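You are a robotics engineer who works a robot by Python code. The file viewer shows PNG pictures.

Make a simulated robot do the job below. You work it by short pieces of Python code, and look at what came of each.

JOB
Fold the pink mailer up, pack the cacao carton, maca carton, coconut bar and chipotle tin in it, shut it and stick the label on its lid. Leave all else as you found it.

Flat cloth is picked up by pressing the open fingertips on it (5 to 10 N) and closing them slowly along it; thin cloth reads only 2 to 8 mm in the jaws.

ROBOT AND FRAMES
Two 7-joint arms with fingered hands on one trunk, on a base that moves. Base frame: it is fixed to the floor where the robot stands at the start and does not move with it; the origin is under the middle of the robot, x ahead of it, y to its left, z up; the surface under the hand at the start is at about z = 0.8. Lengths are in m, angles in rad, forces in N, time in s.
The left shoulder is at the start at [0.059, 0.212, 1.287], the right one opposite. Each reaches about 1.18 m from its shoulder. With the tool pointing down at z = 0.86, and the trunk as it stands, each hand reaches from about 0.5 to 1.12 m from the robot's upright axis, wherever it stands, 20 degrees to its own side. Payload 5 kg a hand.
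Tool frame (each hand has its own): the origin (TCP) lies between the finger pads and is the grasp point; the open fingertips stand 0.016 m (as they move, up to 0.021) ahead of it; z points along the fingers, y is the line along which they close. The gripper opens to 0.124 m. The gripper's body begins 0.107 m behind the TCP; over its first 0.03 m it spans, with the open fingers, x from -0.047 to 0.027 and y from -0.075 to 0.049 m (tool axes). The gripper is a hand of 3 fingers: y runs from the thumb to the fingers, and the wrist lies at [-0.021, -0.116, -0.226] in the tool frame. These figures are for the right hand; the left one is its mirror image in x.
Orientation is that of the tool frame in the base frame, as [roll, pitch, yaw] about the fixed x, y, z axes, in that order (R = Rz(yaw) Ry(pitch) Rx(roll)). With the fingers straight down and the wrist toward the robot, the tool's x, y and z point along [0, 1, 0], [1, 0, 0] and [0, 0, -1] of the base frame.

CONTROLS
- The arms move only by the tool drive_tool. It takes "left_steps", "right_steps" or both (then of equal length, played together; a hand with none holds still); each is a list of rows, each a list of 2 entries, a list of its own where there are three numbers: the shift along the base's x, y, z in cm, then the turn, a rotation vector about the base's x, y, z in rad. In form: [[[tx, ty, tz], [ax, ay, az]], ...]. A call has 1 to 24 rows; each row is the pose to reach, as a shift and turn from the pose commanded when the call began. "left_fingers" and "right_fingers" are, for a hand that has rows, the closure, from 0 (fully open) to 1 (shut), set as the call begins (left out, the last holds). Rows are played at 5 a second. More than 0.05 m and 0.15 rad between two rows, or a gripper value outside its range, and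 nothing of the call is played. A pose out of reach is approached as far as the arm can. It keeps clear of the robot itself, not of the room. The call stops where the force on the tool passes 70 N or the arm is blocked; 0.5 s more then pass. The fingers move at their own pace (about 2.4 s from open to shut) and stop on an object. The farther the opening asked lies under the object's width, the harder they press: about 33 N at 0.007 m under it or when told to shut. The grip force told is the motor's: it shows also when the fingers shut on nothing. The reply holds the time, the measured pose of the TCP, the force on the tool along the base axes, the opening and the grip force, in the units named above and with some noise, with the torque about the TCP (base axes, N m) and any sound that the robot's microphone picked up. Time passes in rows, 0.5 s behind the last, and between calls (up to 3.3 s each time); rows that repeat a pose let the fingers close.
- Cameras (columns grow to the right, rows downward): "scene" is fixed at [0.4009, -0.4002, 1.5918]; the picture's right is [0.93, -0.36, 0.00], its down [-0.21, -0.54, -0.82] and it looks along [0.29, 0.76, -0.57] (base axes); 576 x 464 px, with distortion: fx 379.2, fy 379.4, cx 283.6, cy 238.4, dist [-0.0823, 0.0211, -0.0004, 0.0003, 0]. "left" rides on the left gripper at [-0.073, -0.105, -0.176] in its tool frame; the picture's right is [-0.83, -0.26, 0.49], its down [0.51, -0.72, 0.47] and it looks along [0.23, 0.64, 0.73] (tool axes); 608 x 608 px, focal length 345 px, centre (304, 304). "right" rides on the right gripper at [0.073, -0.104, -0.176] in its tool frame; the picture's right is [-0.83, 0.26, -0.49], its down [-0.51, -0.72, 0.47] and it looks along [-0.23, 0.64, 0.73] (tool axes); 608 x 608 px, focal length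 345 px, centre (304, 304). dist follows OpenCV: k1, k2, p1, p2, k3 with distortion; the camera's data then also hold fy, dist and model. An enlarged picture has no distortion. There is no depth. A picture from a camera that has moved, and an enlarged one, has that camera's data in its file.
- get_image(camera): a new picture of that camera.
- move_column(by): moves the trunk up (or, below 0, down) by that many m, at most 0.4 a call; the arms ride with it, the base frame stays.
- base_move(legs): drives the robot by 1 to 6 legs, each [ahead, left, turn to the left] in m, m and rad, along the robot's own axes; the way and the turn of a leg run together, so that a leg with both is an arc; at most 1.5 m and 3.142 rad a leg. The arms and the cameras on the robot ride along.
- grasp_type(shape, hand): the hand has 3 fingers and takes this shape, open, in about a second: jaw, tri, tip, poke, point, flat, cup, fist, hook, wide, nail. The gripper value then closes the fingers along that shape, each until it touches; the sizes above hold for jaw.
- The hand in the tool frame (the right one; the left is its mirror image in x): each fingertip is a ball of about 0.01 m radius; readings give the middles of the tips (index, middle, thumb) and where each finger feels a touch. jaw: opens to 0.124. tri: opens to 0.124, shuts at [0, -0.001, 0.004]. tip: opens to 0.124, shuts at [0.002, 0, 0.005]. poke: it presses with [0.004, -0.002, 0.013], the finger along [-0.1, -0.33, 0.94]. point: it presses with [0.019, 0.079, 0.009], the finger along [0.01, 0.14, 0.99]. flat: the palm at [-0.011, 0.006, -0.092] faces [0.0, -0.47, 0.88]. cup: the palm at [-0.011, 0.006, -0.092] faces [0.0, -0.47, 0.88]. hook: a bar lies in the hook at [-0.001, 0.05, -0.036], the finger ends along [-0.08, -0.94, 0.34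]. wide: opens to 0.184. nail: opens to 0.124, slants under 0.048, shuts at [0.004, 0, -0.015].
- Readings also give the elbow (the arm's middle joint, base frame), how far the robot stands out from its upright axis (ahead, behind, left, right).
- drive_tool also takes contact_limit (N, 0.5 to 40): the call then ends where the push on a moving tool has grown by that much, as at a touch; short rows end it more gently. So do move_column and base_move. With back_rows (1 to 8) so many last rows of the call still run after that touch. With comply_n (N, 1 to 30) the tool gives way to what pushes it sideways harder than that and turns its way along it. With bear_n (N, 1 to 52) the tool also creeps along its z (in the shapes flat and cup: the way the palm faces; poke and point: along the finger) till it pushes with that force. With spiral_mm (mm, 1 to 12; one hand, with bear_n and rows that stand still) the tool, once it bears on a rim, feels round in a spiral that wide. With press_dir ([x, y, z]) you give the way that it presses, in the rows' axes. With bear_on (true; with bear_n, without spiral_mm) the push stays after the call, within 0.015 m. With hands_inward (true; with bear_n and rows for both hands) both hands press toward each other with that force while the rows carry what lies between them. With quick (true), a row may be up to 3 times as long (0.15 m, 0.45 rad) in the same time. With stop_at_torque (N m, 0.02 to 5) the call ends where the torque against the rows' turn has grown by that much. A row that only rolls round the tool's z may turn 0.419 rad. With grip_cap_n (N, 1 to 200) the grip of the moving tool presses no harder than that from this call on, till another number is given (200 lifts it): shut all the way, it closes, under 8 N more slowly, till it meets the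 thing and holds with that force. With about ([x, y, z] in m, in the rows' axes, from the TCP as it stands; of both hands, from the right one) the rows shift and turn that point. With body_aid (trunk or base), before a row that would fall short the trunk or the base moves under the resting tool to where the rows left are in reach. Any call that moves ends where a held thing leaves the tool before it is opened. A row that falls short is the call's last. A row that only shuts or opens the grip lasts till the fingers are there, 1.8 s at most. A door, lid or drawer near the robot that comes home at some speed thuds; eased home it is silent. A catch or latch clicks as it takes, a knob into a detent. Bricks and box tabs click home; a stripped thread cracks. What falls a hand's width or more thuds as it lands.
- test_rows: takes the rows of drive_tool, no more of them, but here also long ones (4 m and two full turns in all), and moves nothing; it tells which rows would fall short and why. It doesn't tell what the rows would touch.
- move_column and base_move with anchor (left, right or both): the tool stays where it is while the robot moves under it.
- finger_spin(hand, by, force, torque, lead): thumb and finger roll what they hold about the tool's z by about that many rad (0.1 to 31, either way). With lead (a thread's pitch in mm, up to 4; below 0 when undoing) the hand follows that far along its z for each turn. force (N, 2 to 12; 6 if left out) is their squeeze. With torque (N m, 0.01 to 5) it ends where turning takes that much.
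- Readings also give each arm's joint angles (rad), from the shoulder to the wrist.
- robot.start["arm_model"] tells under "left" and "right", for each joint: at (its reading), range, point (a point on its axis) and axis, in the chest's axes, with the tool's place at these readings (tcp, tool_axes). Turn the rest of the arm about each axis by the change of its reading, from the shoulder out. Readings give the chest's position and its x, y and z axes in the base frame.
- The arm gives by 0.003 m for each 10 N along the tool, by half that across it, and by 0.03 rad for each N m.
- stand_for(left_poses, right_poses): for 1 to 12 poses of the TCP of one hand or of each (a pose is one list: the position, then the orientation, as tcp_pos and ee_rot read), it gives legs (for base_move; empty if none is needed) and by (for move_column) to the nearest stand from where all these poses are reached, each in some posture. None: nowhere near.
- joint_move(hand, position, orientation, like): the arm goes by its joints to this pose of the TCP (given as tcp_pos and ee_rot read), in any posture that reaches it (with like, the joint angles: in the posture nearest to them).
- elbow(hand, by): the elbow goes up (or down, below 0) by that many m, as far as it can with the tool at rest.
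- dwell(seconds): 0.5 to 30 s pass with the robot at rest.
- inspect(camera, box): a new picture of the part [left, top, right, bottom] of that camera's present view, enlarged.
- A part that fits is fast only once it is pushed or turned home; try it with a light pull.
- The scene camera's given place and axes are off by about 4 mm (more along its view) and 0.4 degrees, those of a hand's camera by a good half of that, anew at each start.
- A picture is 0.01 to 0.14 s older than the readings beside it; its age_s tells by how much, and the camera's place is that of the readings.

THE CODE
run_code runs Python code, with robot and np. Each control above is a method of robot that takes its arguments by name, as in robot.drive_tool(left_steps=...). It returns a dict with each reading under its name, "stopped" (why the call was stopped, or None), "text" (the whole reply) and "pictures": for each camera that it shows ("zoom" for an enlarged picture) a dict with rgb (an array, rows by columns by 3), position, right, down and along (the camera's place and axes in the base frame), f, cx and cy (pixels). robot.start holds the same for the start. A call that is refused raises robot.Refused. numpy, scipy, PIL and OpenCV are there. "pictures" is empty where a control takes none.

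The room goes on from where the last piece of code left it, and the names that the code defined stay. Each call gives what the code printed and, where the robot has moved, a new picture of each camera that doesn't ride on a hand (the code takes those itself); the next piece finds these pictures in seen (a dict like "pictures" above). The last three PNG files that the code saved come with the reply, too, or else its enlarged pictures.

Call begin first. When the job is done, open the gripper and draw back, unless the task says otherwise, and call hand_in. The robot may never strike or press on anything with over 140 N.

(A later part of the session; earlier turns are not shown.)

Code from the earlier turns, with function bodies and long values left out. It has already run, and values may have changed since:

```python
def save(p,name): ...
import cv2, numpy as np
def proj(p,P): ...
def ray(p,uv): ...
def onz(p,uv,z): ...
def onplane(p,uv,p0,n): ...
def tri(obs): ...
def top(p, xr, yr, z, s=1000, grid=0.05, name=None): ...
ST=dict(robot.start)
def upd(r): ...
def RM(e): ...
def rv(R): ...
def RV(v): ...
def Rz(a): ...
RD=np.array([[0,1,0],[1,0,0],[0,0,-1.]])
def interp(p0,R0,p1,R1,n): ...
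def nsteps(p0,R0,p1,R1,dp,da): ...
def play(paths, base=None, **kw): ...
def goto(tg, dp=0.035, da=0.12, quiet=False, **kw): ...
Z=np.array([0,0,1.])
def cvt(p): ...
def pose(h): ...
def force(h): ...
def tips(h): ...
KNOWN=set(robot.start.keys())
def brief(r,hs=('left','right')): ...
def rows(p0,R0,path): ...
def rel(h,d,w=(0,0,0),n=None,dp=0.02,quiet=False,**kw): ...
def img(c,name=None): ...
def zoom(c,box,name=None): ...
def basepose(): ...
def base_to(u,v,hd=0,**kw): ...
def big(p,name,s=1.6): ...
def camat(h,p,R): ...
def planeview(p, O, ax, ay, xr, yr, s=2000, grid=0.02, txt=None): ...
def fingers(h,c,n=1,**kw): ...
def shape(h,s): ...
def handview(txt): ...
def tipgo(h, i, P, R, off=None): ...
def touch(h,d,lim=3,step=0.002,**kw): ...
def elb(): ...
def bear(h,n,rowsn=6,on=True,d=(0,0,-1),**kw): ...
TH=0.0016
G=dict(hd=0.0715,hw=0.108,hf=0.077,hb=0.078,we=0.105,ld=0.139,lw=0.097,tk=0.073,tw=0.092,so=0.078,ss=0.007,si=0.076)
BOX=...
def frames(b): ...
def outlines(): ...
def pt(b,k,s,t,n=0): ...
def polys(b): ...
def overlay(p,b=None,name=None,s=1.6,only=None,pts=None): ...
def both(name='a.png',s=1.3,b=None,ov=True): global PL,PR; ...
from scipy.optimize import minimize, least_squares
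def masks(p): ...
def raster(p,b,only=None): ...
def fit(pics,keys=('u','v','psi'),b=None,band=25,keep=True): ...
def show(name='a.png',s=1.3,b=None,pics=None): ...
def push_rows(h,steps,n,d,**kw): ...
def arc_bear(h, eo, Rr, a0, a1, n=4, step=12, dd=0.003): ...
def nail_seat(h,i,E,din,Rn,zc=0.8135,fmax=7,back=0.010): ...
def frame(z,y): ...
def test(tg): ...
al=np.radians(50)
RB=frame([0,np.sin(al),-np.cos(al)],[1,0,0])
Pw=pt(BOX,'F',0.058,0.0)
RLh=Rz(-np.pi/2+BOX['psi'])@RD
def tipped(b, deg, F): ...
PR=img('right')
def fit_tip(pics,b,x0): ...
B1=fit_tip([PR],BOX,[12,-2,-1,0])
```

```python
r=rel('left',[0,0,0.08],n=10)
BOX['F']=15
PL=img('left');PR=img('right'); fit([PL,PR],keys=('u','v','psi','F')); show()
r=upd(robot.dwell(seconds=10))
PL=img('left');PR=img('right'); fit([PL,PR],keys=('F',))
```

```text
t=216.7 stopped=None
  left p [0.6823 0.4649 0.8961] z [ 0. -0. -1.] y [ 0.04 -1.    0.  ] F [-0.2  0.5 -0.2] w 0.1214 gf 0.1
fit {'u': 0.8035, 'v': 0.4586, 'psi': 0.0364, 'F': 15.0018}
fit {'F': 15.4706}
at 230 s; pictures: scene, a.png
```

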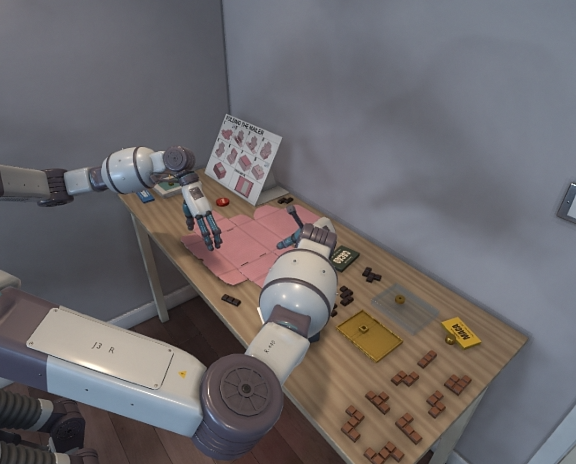

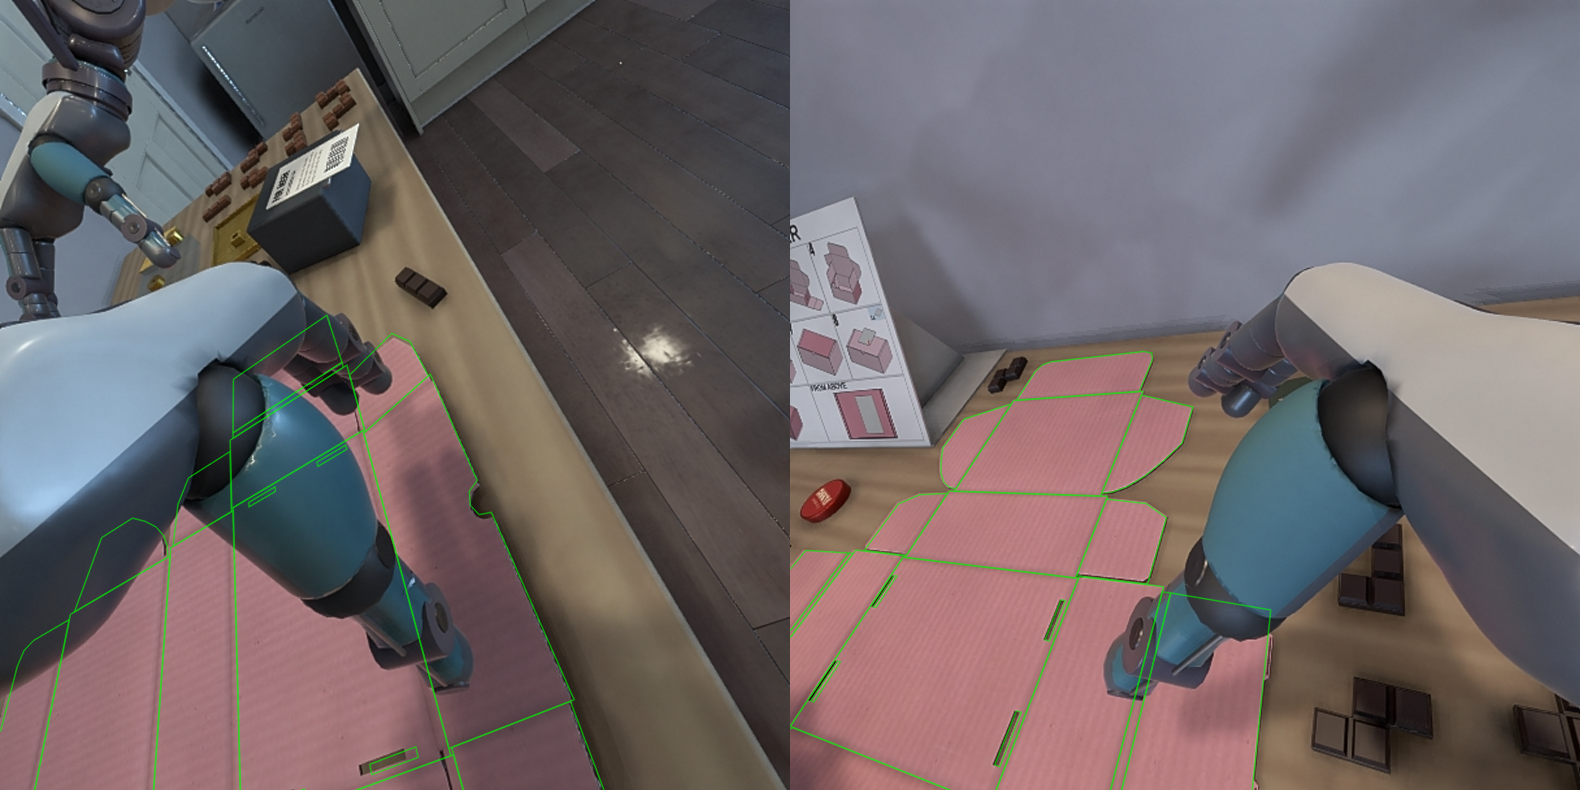

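```python
psi=BOX['psi']
RRh=Rz(np.pi/2+psi)@RD
Pb=pt(BOX,'B',0.052,-0.02); print(Pb)
RLn=Rz(psi)@RV([0,-0.06,0])@RD
r=goto({'left':([0.66,0.51,0.90],RLn),'right':([Pb[0],Pb[1]-0.06,0.93],RRh)}); elb()
shape('left','nail'); fingers('left',0.64,5); print(ST['left_fingertips'])
r=goto({'right':([Pb[0],Pb[1],0.832],RRh)})
r=touch('right',[0,0,-0.02],lim=4); r=bear('right',12); print(tips('right')); elb()
E=pt(BOX,'F',G['hf'],0.04)
r=goto({'left':(tipgo('left',2,[E[0]-0.018,E[1],0.83],RLn),RLn)})
r=goto({'left':(tipgo('left',2,[E[0]-0.018,E[1],0.8135],RLn),RLn)},dp=0.005); print(tips('left'))
both()
```

```text
[0.9276 0.4431 0.8021]
t=235.5 stopped=None
  left p [0.6592 0.5091 0.8994] z [ 0.06 -0.   -1.  ] y [1.   0.04 0.06] F [0.7 0.1 0.9] w 0.1214 gf 0.1
  right p [0.9277 0.3824 0.9273] z [ 0. -0. -1.] y [-0.04  1.   -0.  ] F [-0.1 -0.1 -0.5] w 0.1170 gf 0.1
elbows [0.247 0.844 0.985] [0.546 0.089 1.174]
[[-0.003, 0.0325, -0.0151], [0.0132, -0.0048, -0.0571], [-0.0021, -0.0331, -0.0159]]
t=241.5 stopped=None
  right p [0.9276 0.4238 0.864 ] z [-0. -0. -1.] y [-0.04  1.   -0.  ] F [-0.1 -0.6  0.9] w 0.1170 gf 0.1
  + right hand out of reach, approached as far as the arm can: row 3 (row 3: the arm is stretched; short by 0.008 m and 0.0 rad)
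t=244.9 stopped=None
  right p [0.9242 0.4228 0.8468] z [-0. -0. -1.] y [-0.04  1.   -0.  ] F [-0.4 -0.4  0.1] w 0.1170 gf 0.0
  + right hand out of reach, approached as far as the arm can: row 10 (row 10: the arm is stretched; short by 0.003 m and 0.0 rad)
t=245.8 stopped=None
  right p [0.9235 0.4232 0.8391] z [-0.  0. -1.] y [-0.04  1.    0.  ] F [-0.3 -0.1  0.2] w 0.1170 gf 0.1
  + left_mean force: [0.32, -0.22, 0.09]
  + right_mean force: [0.11, 0.14, -0.45]
  + right_still pressing with: 12
  + right hand out of reach, approached as far as the arm can: row 2 (row 2: the arm is stretched; short by 0.0 m and 0.0 rad)
[[0.9118 0.4935 0.8346]
 [0.9357 0.4954 0.8339]
 [0.925  0.3516 0.8367]]
elbows [0.246 0.846 0.985] [0.531 0.199 1.17 ]
t=247.5 stopped=None
  left p [0.6722 0.4953 0.8179] z [ 0.06 -0.   -1.  ] y [1.   0.04 0.06] F [0.1 0.3 0.1] w 0.0448 gf 0.1
  + right_still pressing with: 12
t=249.3 stopped=None
  left p [0.674  0.4961 0.8001] z [ 0.06  0.01 -1.  ] y [1.   0.03 0.06] F [0.4 0.2 1.6] w 0.0441 gf 0.1
  + left_touch: [[-0.0083, 0.0265, -0.0041], None, None]
  + right_still pressing with: 12
[[0.7047 0.4937 0.8171]
 [0.6663 0.5089 0.8558]
 [0.6401 0.4927 0.814 ]]
at 250 s; pictures: scene, a.png
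```

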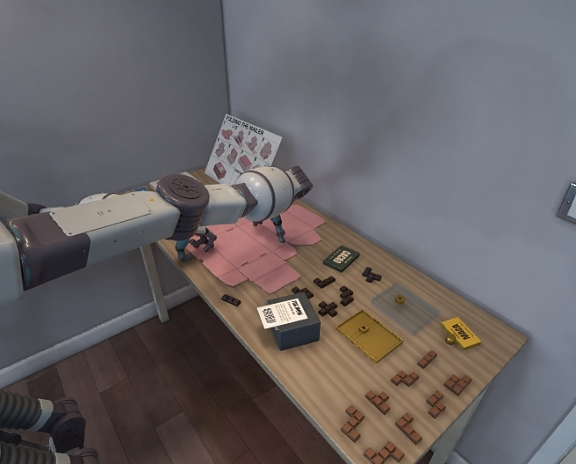

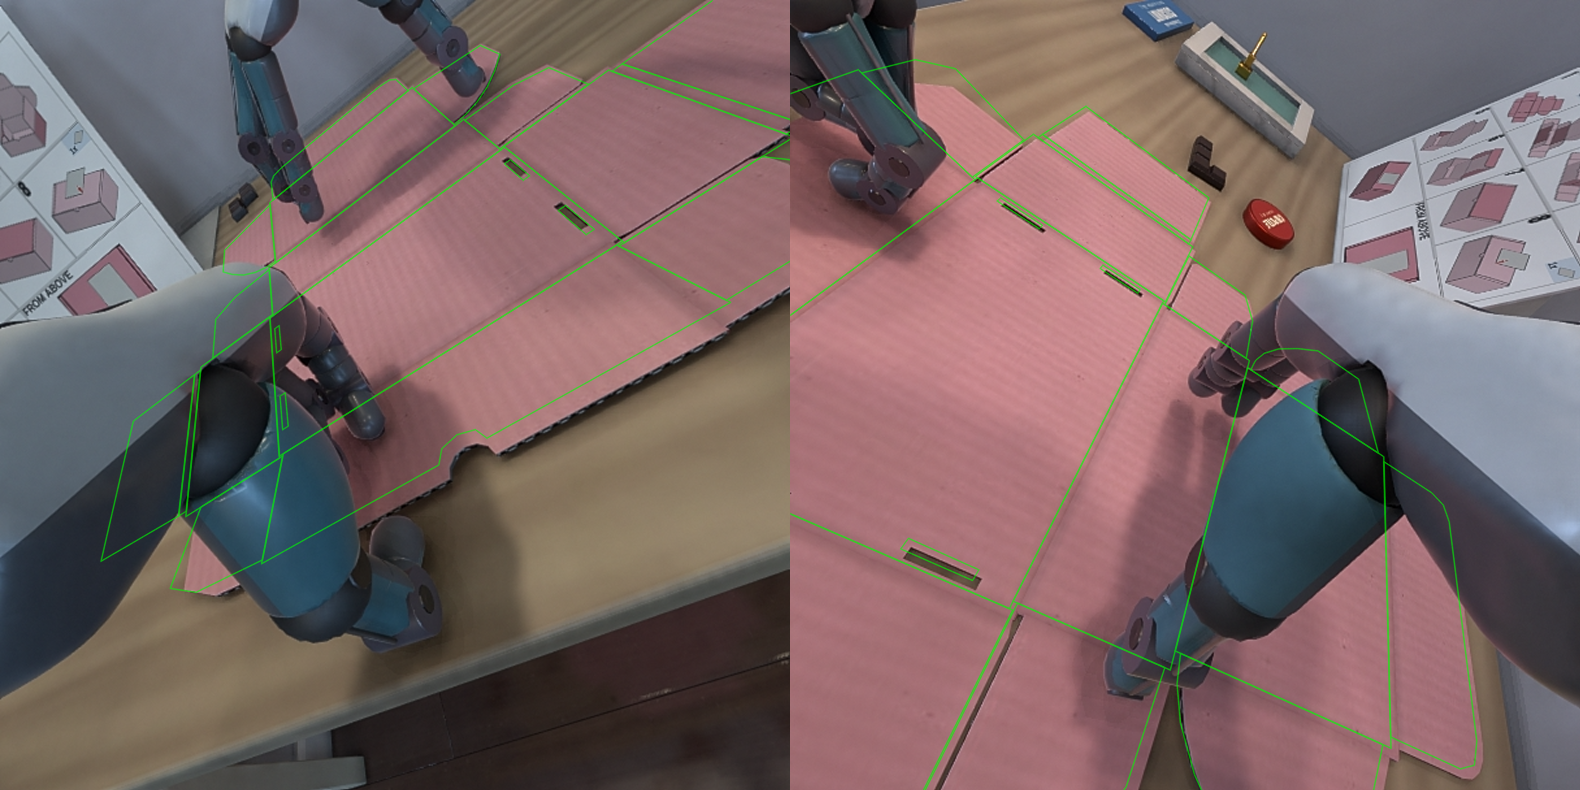

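```python
class Halt(Exception): pass
def check(r,allow=False):
    bad=[k for k in r if 'out of reach' in k]
    if bad or (r['stopped'] and not allow):
        brief(r); raise Halt(str(bad)+str(r['stopped']))
    return r
_goto=goto
def goto(tg,**kw):
    return check(_goto(tg,**kw),allow='contact_limit' in kw)
def brief(r,hs=('left','right')):
    s='t=%.1f%s'%(r.get('time_s',0),' STOPPED: '+r['stopped'][:75] if r.get('stopped') else '')
    for h in hs:
        p,R=pose(h)
        s+='\n  %s p %s z %s y %s F %s w %.4f gf %.1f'%(h,np.round(p,4),np.round(R[:,2],2),np.round(R[:,1],2),np.round(force(h),1),r[h+'_grip_width'],r[h+'_grasp_force'])
    for k,v in r.items():
        if k not in KNOWN and 'joints allow' not in k and not k.startswith('stopped in') and 'still pressing' not in k:
            if any(k.startswith(o) for o in ('left_','right_') if o[:-1] not in hs): continue
            s+='\n  + %s: %s'%(k,v)
    print(s)
r=goto({'left':(pose('left')[0]+[0,0,0.12],None),'right':(pose('right')[0]+[-0.10,0,0.10],None)})
r=base_to(0.115,0.32); brief(r); elb(); print(ST['stands out'])
PL=img('left');PR=img('right'); fit([PL,PR],keys=('u','v','psi','F')); show()
```

```text
t=254.6
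  left p [0.6725 0.4962 0.9189] z [ 0.06  0.01 -1.  ] y [1.   0.04 0.06] F [ 0.1 -1.1  0.6] w 0.0446 gf 0.0
  right p [0.8238 0.4235 0.9385] z [-0.  0. -1.] y [-0.04  1.    0.  ] F [ 0.  -0.9  0. ] w 0.1170 gf 0.0
base [0.118  0.3157 0.0053] None
t=256.6
  left p [0.773  0.5185 0.9178] z [ 0.06  0.01 -1.  ] y [1.   0.04 0.06] F [-0.2  0.5  0.2] w 0.0446 gf 0.1
  right p [0.9234 0.4473 0.941 ] z [ 0.  0. -1.] y [-0.04  1.    0.  ] F [-0.6  0.9  0.3] w 0.1170 gf 0.2
elbows [0.376 0.847 0.981] [0.635 0.015 1.165]
[0.894, 0.26, 0.621, 0.395]
fit {'u': 0.8071, 'v': 0.458, 'psi': 0.0283, 'F': 8.8992}
at 257 s; pictures: scene, a.png
```

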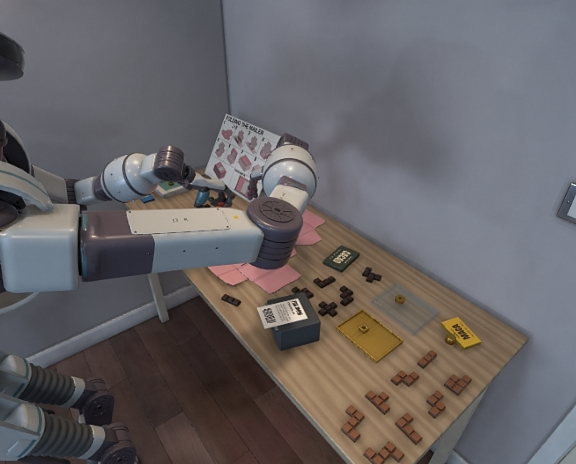

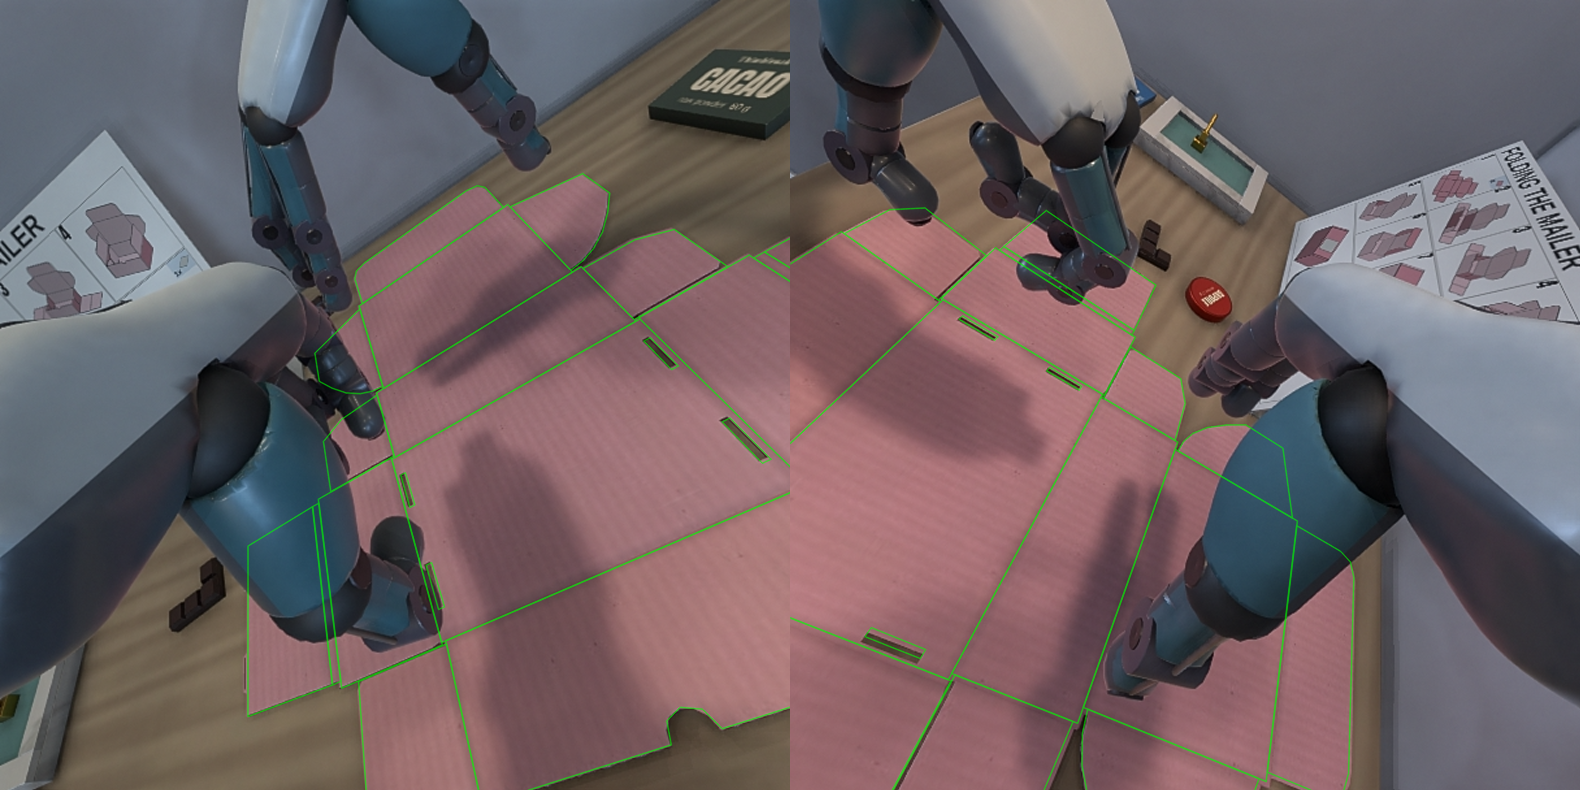

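```python
psi=BOX['psi']; RRh=Rz(np.pi/2+psi)@RD
Pb=pt(BOX,'B',0.050,-0.02); print(Pb)
RLn=Rz(psi)@RV([0,-0.33,0])@RD
r=goto({'left':([0.69,0.51,0.89],RLn)}); elb()
fingers('left',0.56,4); print(ST['left_fingertips'])
r=goto({'right':([Pb[0],Pb[1],0.86],RRh)})
r=goto({'right':([Pb[0],Pb[1],0.830],RRh)})
r=touch('right',[0,0,-0.02],lim=4); r=bear('right',14); print(tips('right')); elb()
E=pt(BOX,'F',G['hf'],0.04); print(E)
r=goto({'left':(tipgo('left',2,[E[0]-0.022,E[1],0.84],RLn),RLn)})
r=goto({'left':(tipgo('left',2,[E[0]-0.022,E[1],0.820],RLn),RLn)},dp=0.005); print(tips('left'))
r=touch('left',[0,0,-0.012],lim=3); print(tips('left'))
PL=img('left');PR=img('right'); fit([PL,PR],keys=('u','v','psi','F')); show()
```

```text
[0.9292 0.4414 0.8021]
t=261.0
  left p [0.6907 0.5109 0.8911] z [ 0.32  0.01 -0.95] y [0.95 0.03 0.32] F [-0.2 -1.5  0.2] w 0.0446 gf 0.0
elbows [0.265 0.885 0.972] [0.635 0.02  1.166]
[[-0.0021, 0.0365, -0.0089], [0.0135, -0.004, -0.0559], [-0.0023, -0.0384, -0.0105]]
t=263.8
  right p [0.9288 0.4412 0.8591] z [-0.  0. -1.] y [-0.03  1.    0.  ] F [-0.1 -0.6  0.8] w 0.1170 gf 0.1
t=264.6
  right p [0.9294 0.4405 0.8301] z [-0.  0. -1.] y [-0.03  1.    0.  ] F [ 0.1  0.1 -0.3] w 0.1170 gf 0.0
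t=267.0 STOPPED: stopped in row 9 (right hand): the force on the tool changed by as much as 
  right p [0.9288 0.4412 0.8173] z [ 0.    0.01 -1.  ] y [-0.03  1.    0.01] F [-1.3  0.2  2.6] w 0.1171 gf 0.1
  + right_touch: [None, [-0.0112, 0.0751, 0.0158], None]
t=268.6
  right p [0.9297 0.4418 0.8159] z [ 0.01  0.03 -1.  ] y [-0.03  1.    0.03] F [-0.6 -3.2 14.6] w 0.1167 gf 0.1
  + right_mean force: [0.3, -1.7, 10.88]
  + right_touch: [None, [-0.0113, 0.0736, 0.0154], [-0.0004, -0.0732, 0.0111]]
[[0.9189 0.5123 0.8132]
 [0.9424 0.5132 0.8127]
 [0.9316 0.3696 0.8119]]
elbows [0.265 0.886 0.971] [0.619 0.04  1.098]
[0.6585 0.4938 0.814 ]
t=270.7
  left p [0.6765 0.4978 0.841 ] z [ 0.32  0.01 -0.95] y [0.95 0.03 0.32] F [0.3 0.  0.7] w 0.0541 gf 0.0
t=272.2
  left p [0.6768 0.4983 0.8231] z [ 0.32  0.01 -0.95] y [0.95 0.03 0.32] F [0.5 0.2 0.1] w 0.0541 gf 0.0
[[0.7085 0.4971 0.8433]
 [0.6545 0.5113 0.8747]
 [0.6371 0.4949 0.8206]]
t=274.3 STOPPED: stopped in row 6 (left hand): the force on the tool changed by as much as w
  left p [0.6776 0.4977 0.8126] z [ 0.32  0.01 -0.95] y [0.95 0.03 0.32] F [ 0.5 -0.9  2. ] w 0.0541 gf 0.2
  + left_touch: [None, None, [-0.0022, -0.0412, -0.0016]]
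[[0.7094 0.4965 0.8328]
 [0.6555 0.5107 0.8642]
 [0.638  0.4943 0.8102]]
fit {'u': 0.8085, 'v': 0.4574, 'psi': 0.0366, 'F': 8.1169}
at 275 s; pictures: scene, a.png
```

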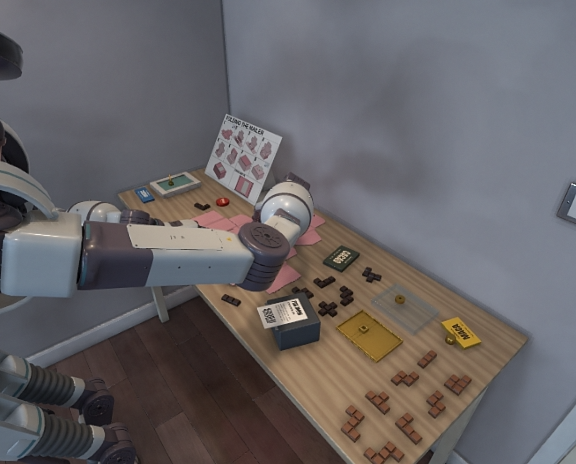

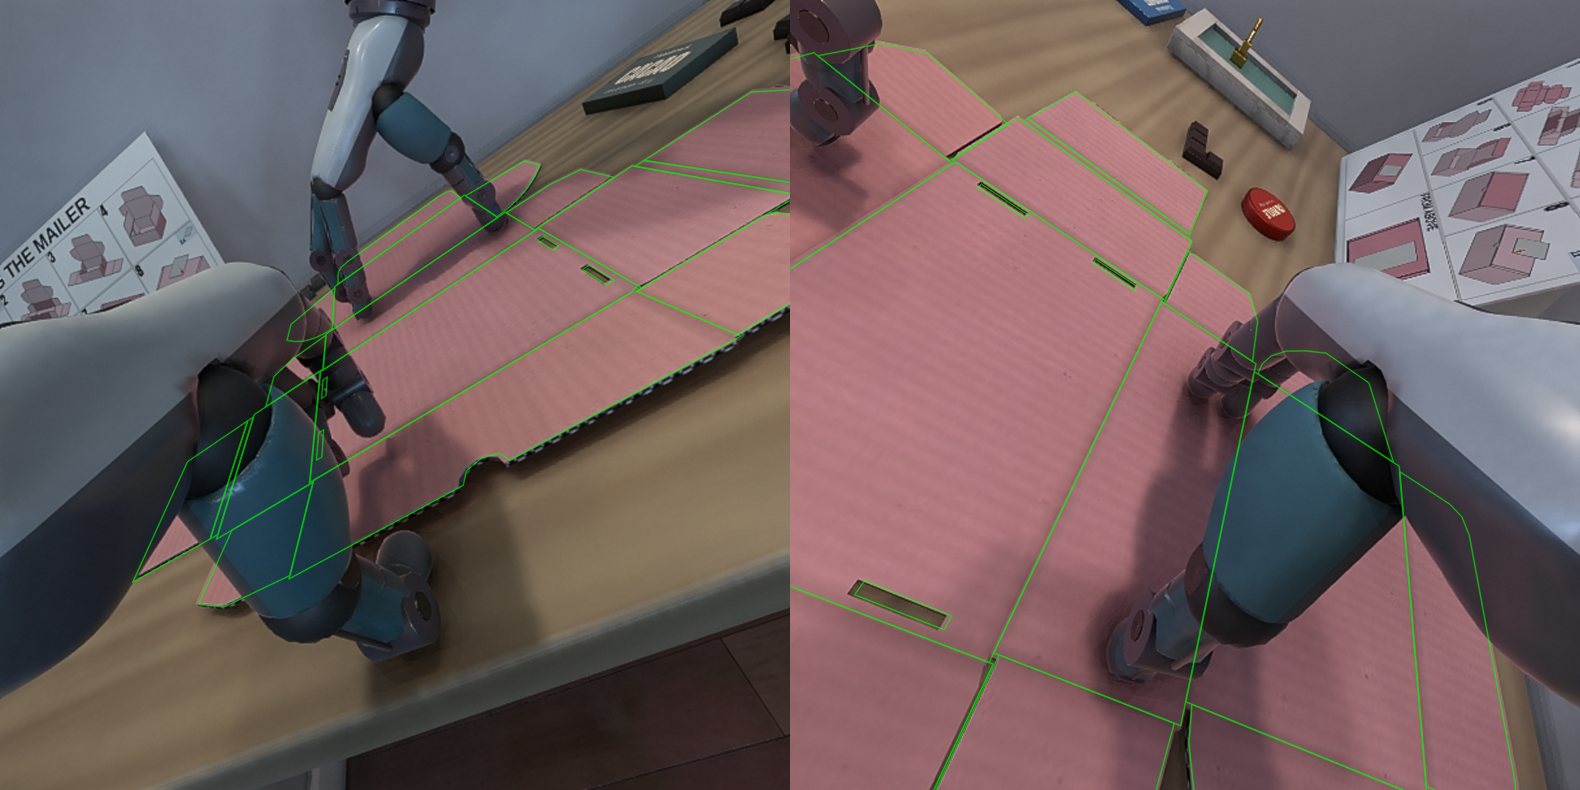

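```python
eo=Rz(BOX['psi'])@np.array([-1.,0,0])
r=rel('left',[0,0,0.001],n=1,quiet=True)
for k in range(8):
    r=rel('left',-eo*0.003,n=3,quiet=True); f=force('left'); print(tips('left')[2].round(4),f.round(1),r.get('left_touch'))
    if f@eo>3: break
r=arc_bear('left',eo,0.086,7,37,n=5,step=10,dd=0.003)
r=upd(robot.dwell(seconds=2))
BOX['F']=35
PL=img('left');PR=img('right'); fit([PL,PR],keys=('F',)); show()
```

```text
[0.6418 0.4938 0.8117] [-0.1  1.2  0.2] None
[0.643  0.4953 0.811 ] [ 0.5 -0.4 -0.3] None
[0.647  0.4959 0.8117] [-0.1  1.  -0.1] None
[0.6481 0.4945 0.8109] [-2.9 -0.7  0.3] [None, None, [-0.0026, -0.0308, -0.0074]]
[0.65   0.4947 0.8118] [-7.  -0.9  0.6] [None, None, [-0.0019, -0.0322, -0.007]]
17 [[0.7252, 0.4982, 0.8487], [0.6543, 0.4961, 0.8258]] [-4.4 -0.6 -0.6] [None, None, [-0.002, -0.031, -0.0072]] None
27 [[0.7313, 0.4984, 0.8622], [0.6596, 0.4964, 0.8398]] [-6.5  0.1  1. ] [None, None, [-0.0018, -0.031, -0.0061]] None
37 [[0.7377, 0.4969, 0.8759], [0.6666, 0.495, 0.8541]] [-6.2 -0.4  1.2] [None, None, [-0.0019, -0.0298, -0.0077]] None
fit {'F': 41.75}
at 292 s; pictures: scene, a.png
```

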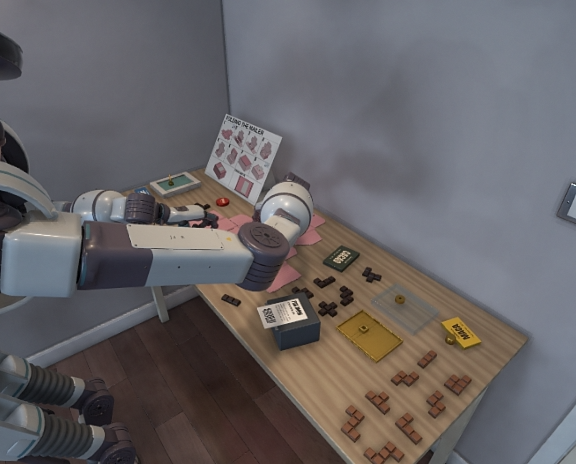

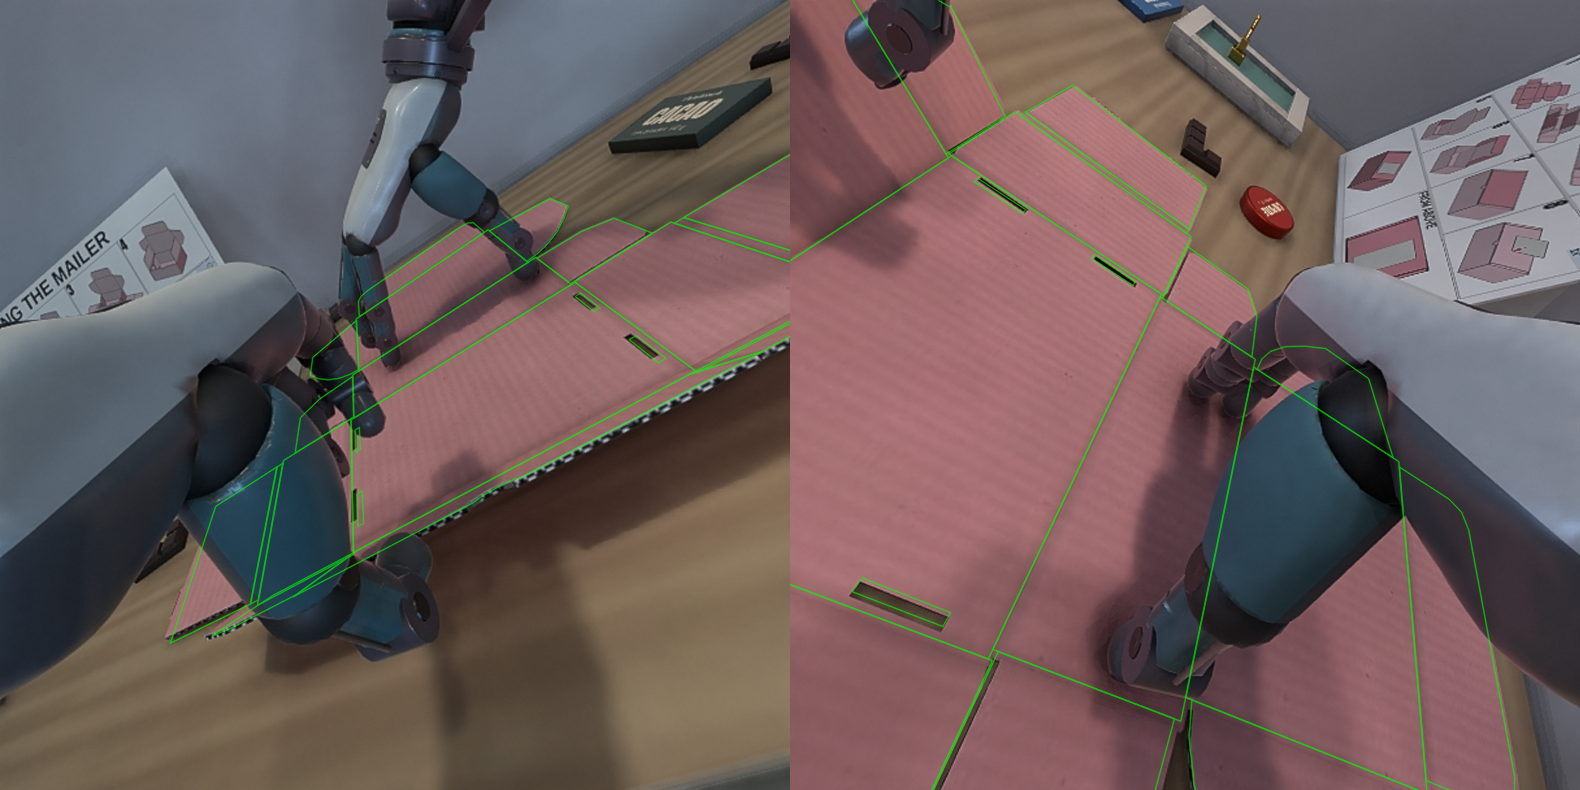

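```python
r=rel('left',eo*0.026+Z*(-0.012),n=6)
BOX['F']=24
PL=img('left');PR=img('right'); fit([PL,PR],keys=('F',)); show()
print(tips('left'),pt(BOX,'F',G['hf'],0.04))
```

```text
t=295.2
  left p [0.6817 0.4981 0.8419] z [ 0.32  0.01 -0.95] y [0.95 0.03 0.32] F [-0.6 -0.3  0.5] w 0.0543 gf 0.0
fit {'F': 21.5391}
[[0.7134 0.4969 0.8621]
 [0.6595 0.5109 0.8935]
 [0.6426 0.4954 0.8397]] [0.664  0.4921 0.8304]
at 296 s; pictures: scene, a.png
```

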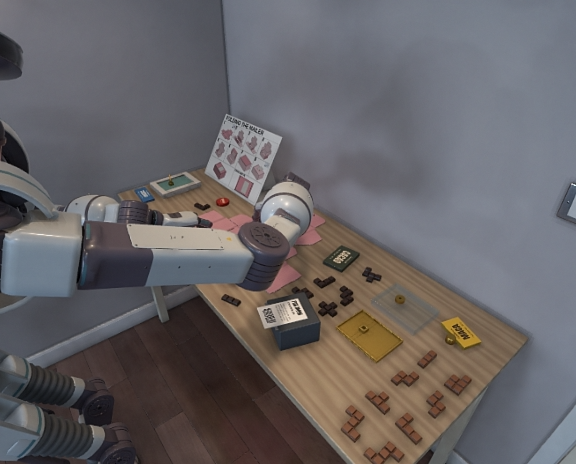

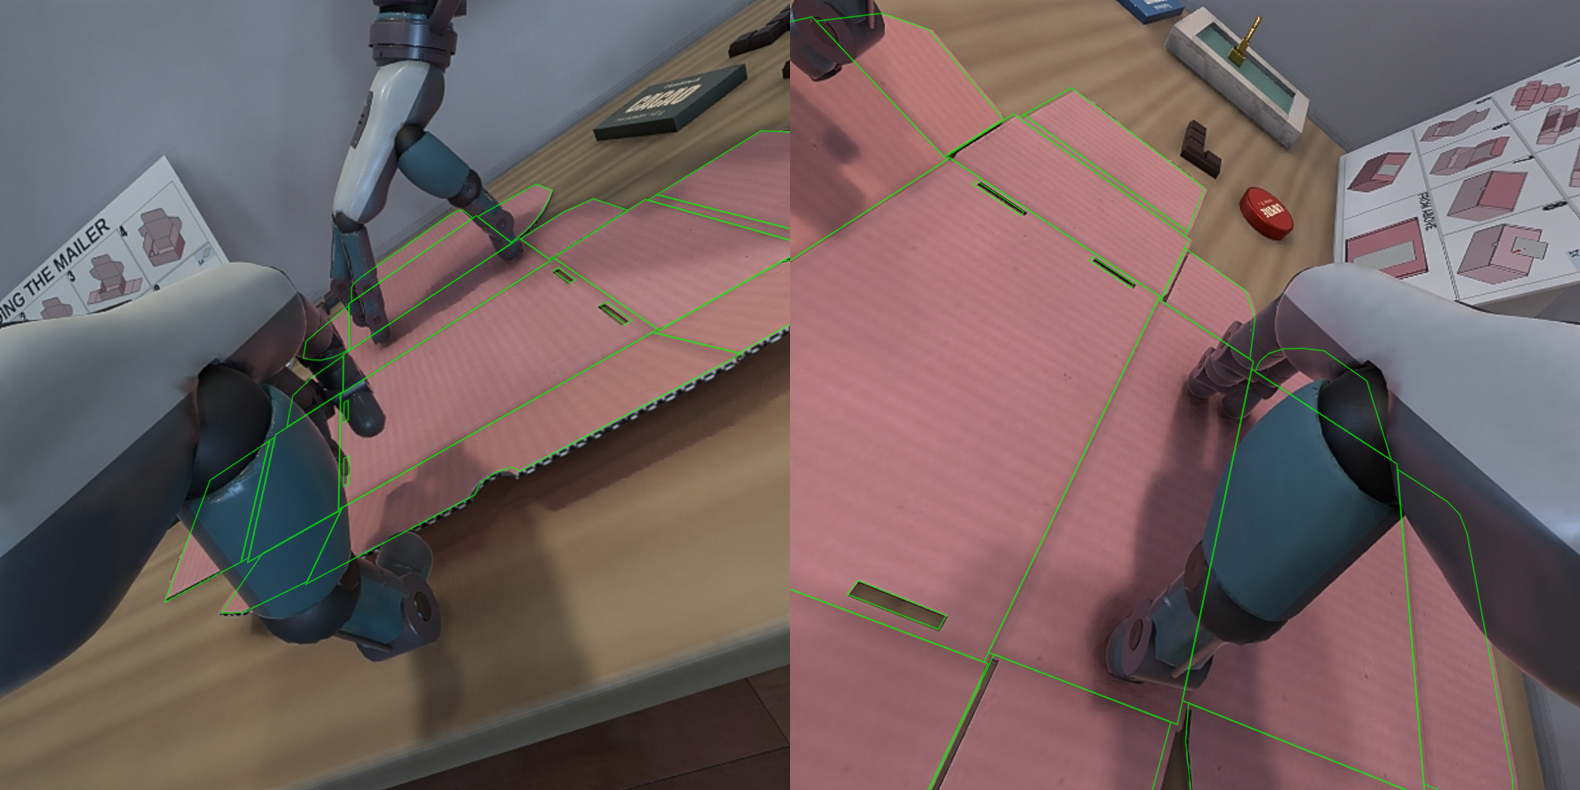

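```python
def liftback(b,deg,F):
    q=dict(b); a=np.radians(deg); Rp=Rz(b['psi'])
    C=np.array([b['u'],b['v'],b['z']])+Rp@np.array([G['hd'],0,0])
    O=C+Rp@np.array([-G['hd']*np.cos(a),0,G['hd']*np.sin(a)])
    q.update(u=O[0],v=O[1],z=O[2],tilt=[0,a,0],F=F,B=deg); return q
def tippath(h,i,Ps,R,dp=0.008,**kw):
    p0,R0=pose(h); path=[]
    for k,P in enumerate(Ps):
        Rk=R[k] if isinstance(R,list) else R
        p1=tipgo(h,i,P,Rk); path+=interp(p0,R0,p1,Rk,nsteps(p0,R0,p1,Rk,dp,0.1)); p0,R0=p1,Rk
    r=play({h:path},**kw); brief(r,(h,)); check(r,allow='contact_limit' in kw); return r
NB=-(0.010+TH)
P0=pt(dict(BOX,F=23),'F',0.058,0.04,NB); print(P0)
r=tippath('left',2,[[0.645,P0[1],0.815],[P0[0],P0[1],max(P0[2],0.814)]],RLn)
Ps=[pt(liftback(BOX,be,23+min(9,be*0.6)),'F',0.058,0.04,NB) for be in np.arange(2,26,2)]
r=tippath('left',2,Ps,RLn)
PL=img('left');PR=img('right'); show(b=liftback(BOX,24,32))
```

```text
[0.6777 0.4926 0.8141]
t=300.3
  left p [0.716  0.4956 0.817 ] z [ 0.32  0.01 -0.95] y [0.95 0.03 0.32] F [-0.9 -0.1  0.5] w 0.0543 gf 0.1
  + left_touch: [None, None, [-0.0013, -0.0319, -0.0193]]
t=304.6
  left p [0.7457 0.4979 0.9037] z [ 0.33  0.01 -0.94] y [0.94 0.03 0.33] F [-0.6 -0.7 -1.1] w 0.0544 gf 0.1
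  + left_touch: [None, None, [-0.0023, -0.029, -0.0141]]
at 305 s; pictures: scene, a.png
```

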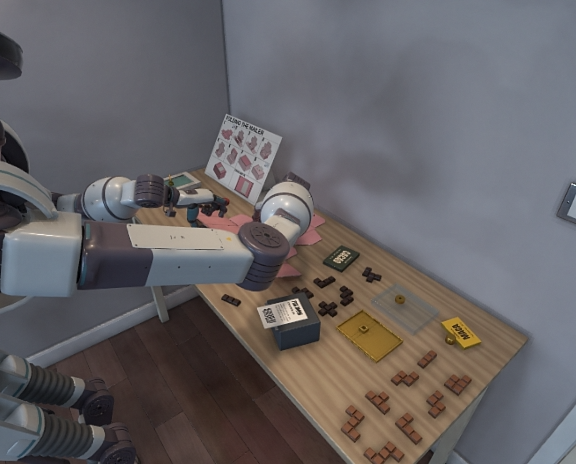

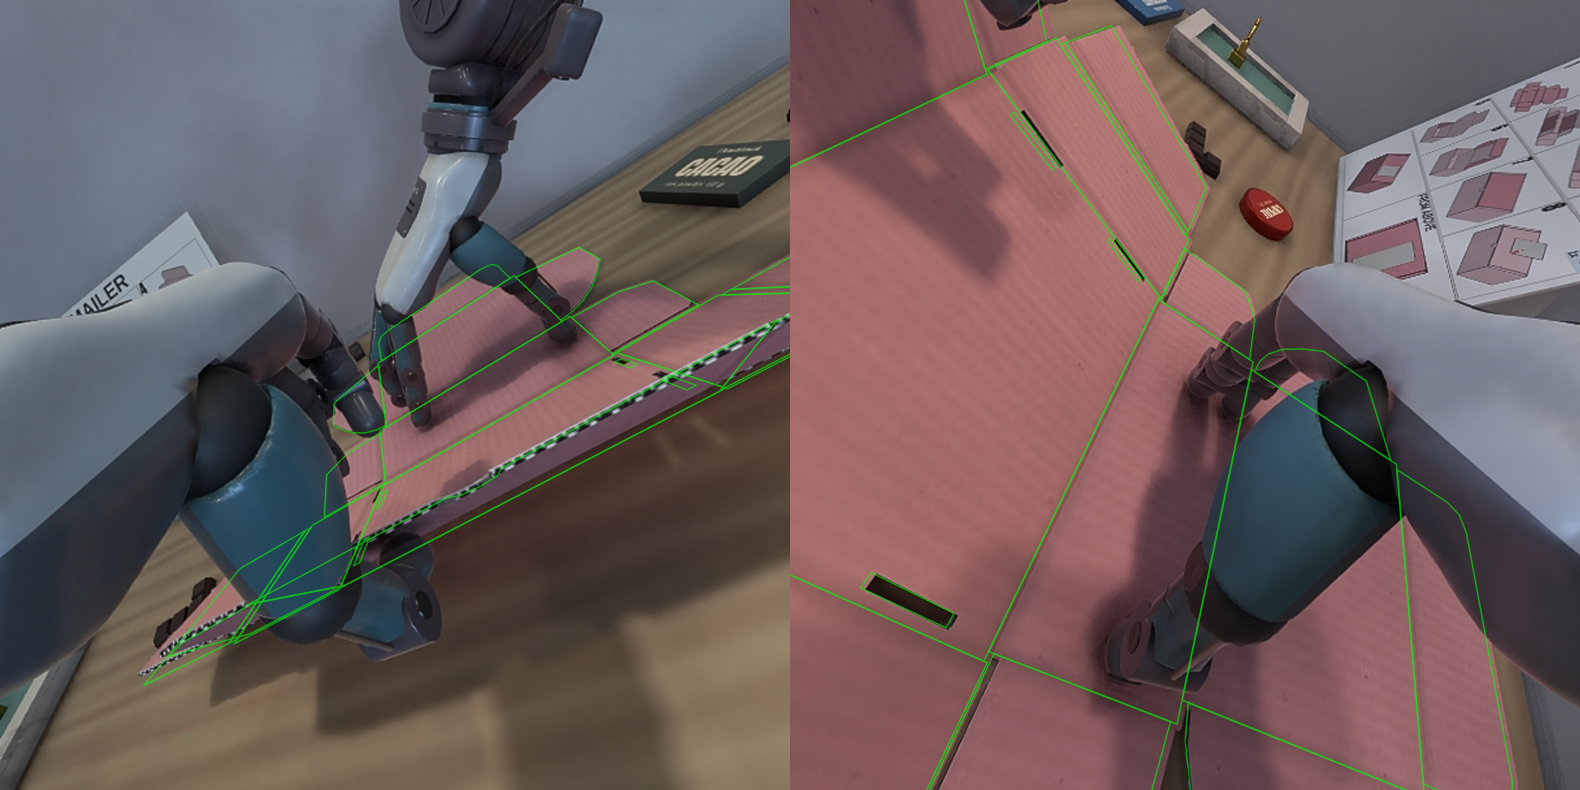

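```python
Ps=[pt(liftback(BOX,be,32),'F',0.058,0.04,NB) for be in np.arange(26,53,2)]
r=tippath('left',2,Ps,RLn); r=upd(robot.dwell(seconds=2))
PL=img('left');PR=img('right'); show('b.png',b=liftback(BOX,52,32))
Ps=[pt(liftback(BOX,be,30),'F',0.058,0.04,NB) for be in np.arange(48,15,-4)]
r=tippath('left',2,Ps,RLn,dp=0.015)
PL=img('left');PR=img('right'); show(b=liftback(BOX,26,22))
```

```text
t=310.7
  left p [0.8135 0.4985 0.974 ] z [ 0.32  0.01 -0.95] y [0.95 0.03 0.32] F [-1.2  0.3 -0.8] w 0.0546 gf 0.0
  + left_touch: [None, None, [-0.0004, -0.0283, -0.0087]]
t=316.9
  left p [0.7299 0.4966 0.8771] z [ 0.33  0.01 -0.94] y [0.94 0.03 0.33] F [ 0.4  1.1 -0.6] w 0.0544 gf 0.1
at 318 s; pictures: scene, b.png, a.png
```

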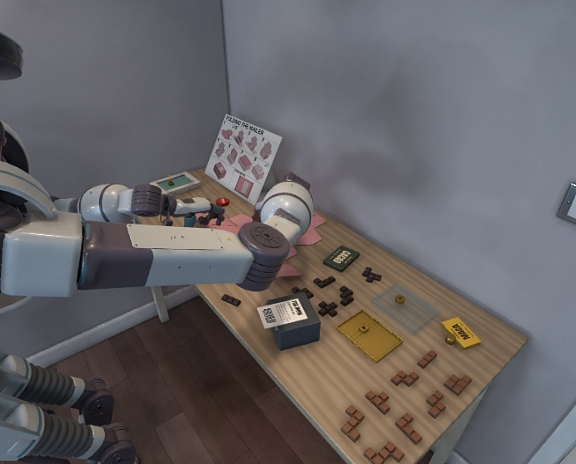

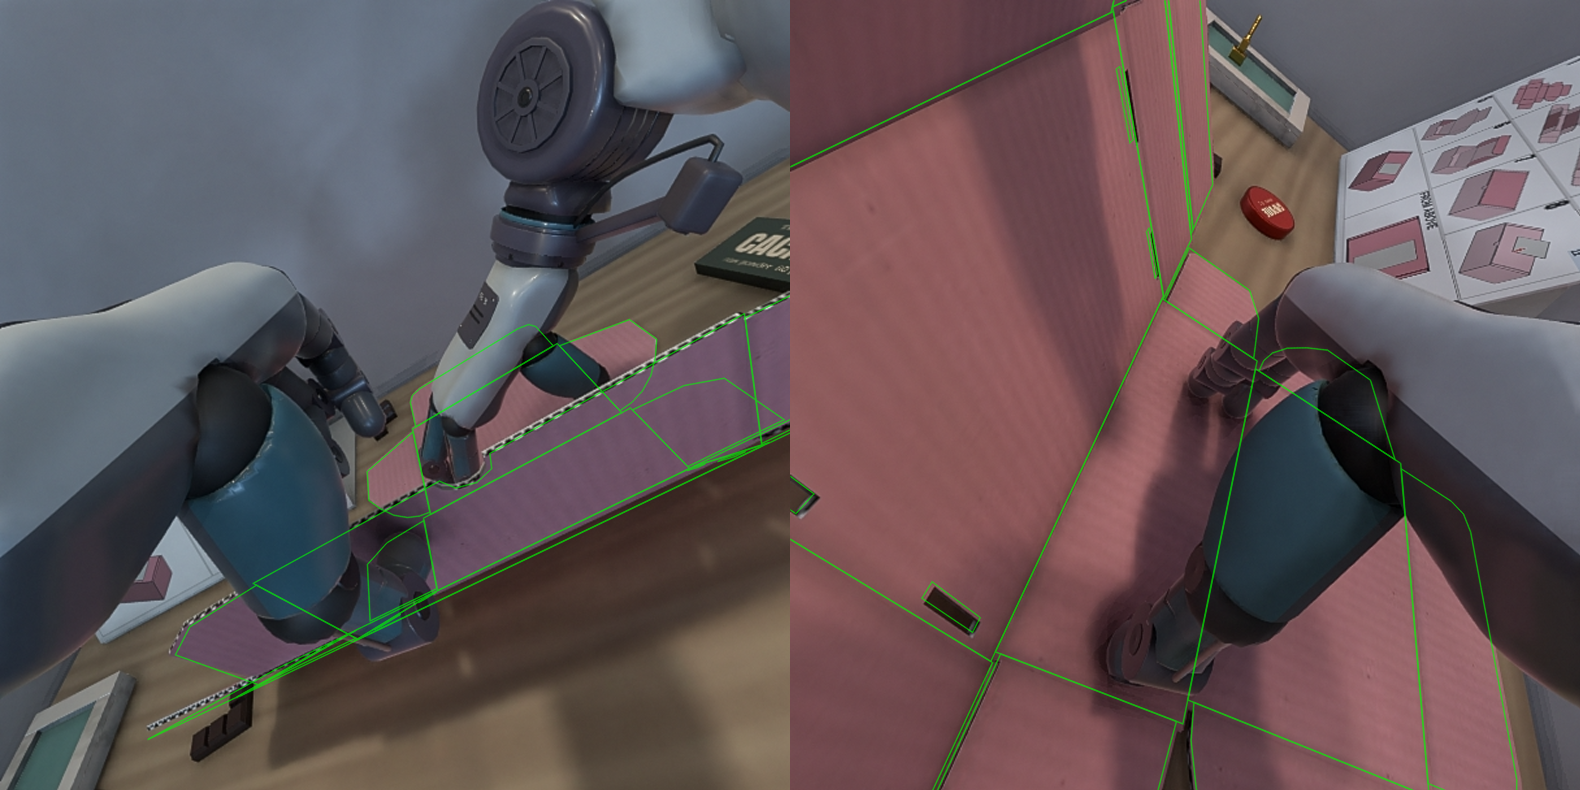

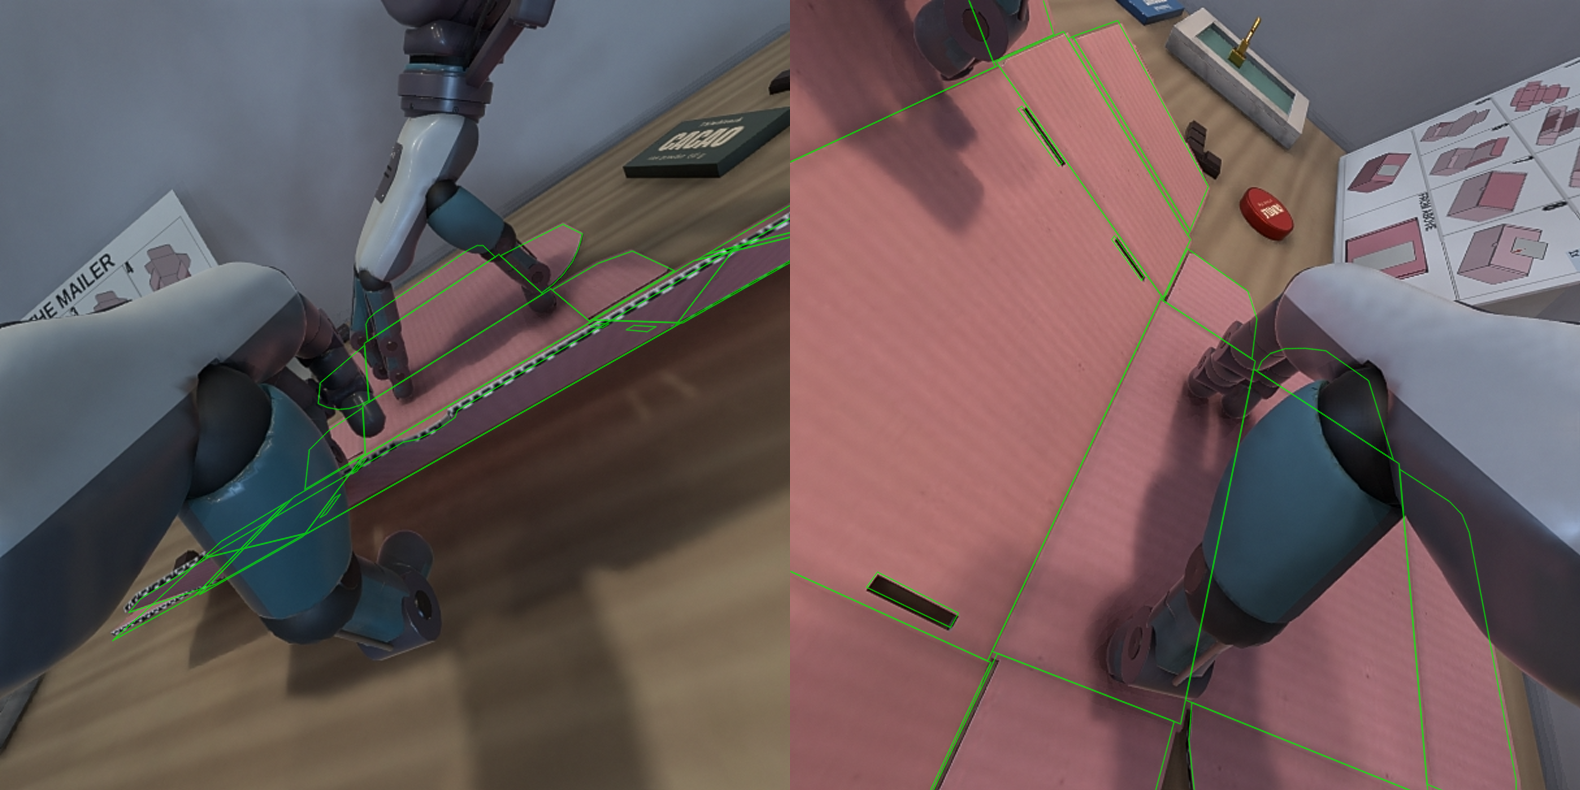

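```python
r=rel('left',[-0.045,0,0.085],n=6)
r=rel('right',[-0.006,0,0.04],n=16)
r=goto({'right':(pose('right')[0]+[-0.04,-0.10,0.10],None)})
BOX.update(B=25,F=22)
PL=img('left');PR=img('right'); show()
```

```text
t=321.3
  left p [0.6853 0.4965 0.9639] z [ 0.33  0.01 -0.94] y [0.94 0.03 0.33] F [-0.6  0.4 -0.7] w 0.0544 gf 0.1
t=325.0
  right p [0.9233 0.4405 0.8504] z [ 0. -0. -1.] y [-0.03  1.   -0.  ] F [-0.3 -0.2 -0.5] w 0.1192 gf 0.1
t=326.6
  right p [0.8834 0.3416 0.9467] z [ 0. -0. -1.] y [-0.03  1.   -0.  ] F [-0.1 -0.6 -0.2] w 0.1192 gf 0.1
at 327 s; pictures: scene, a.png
```

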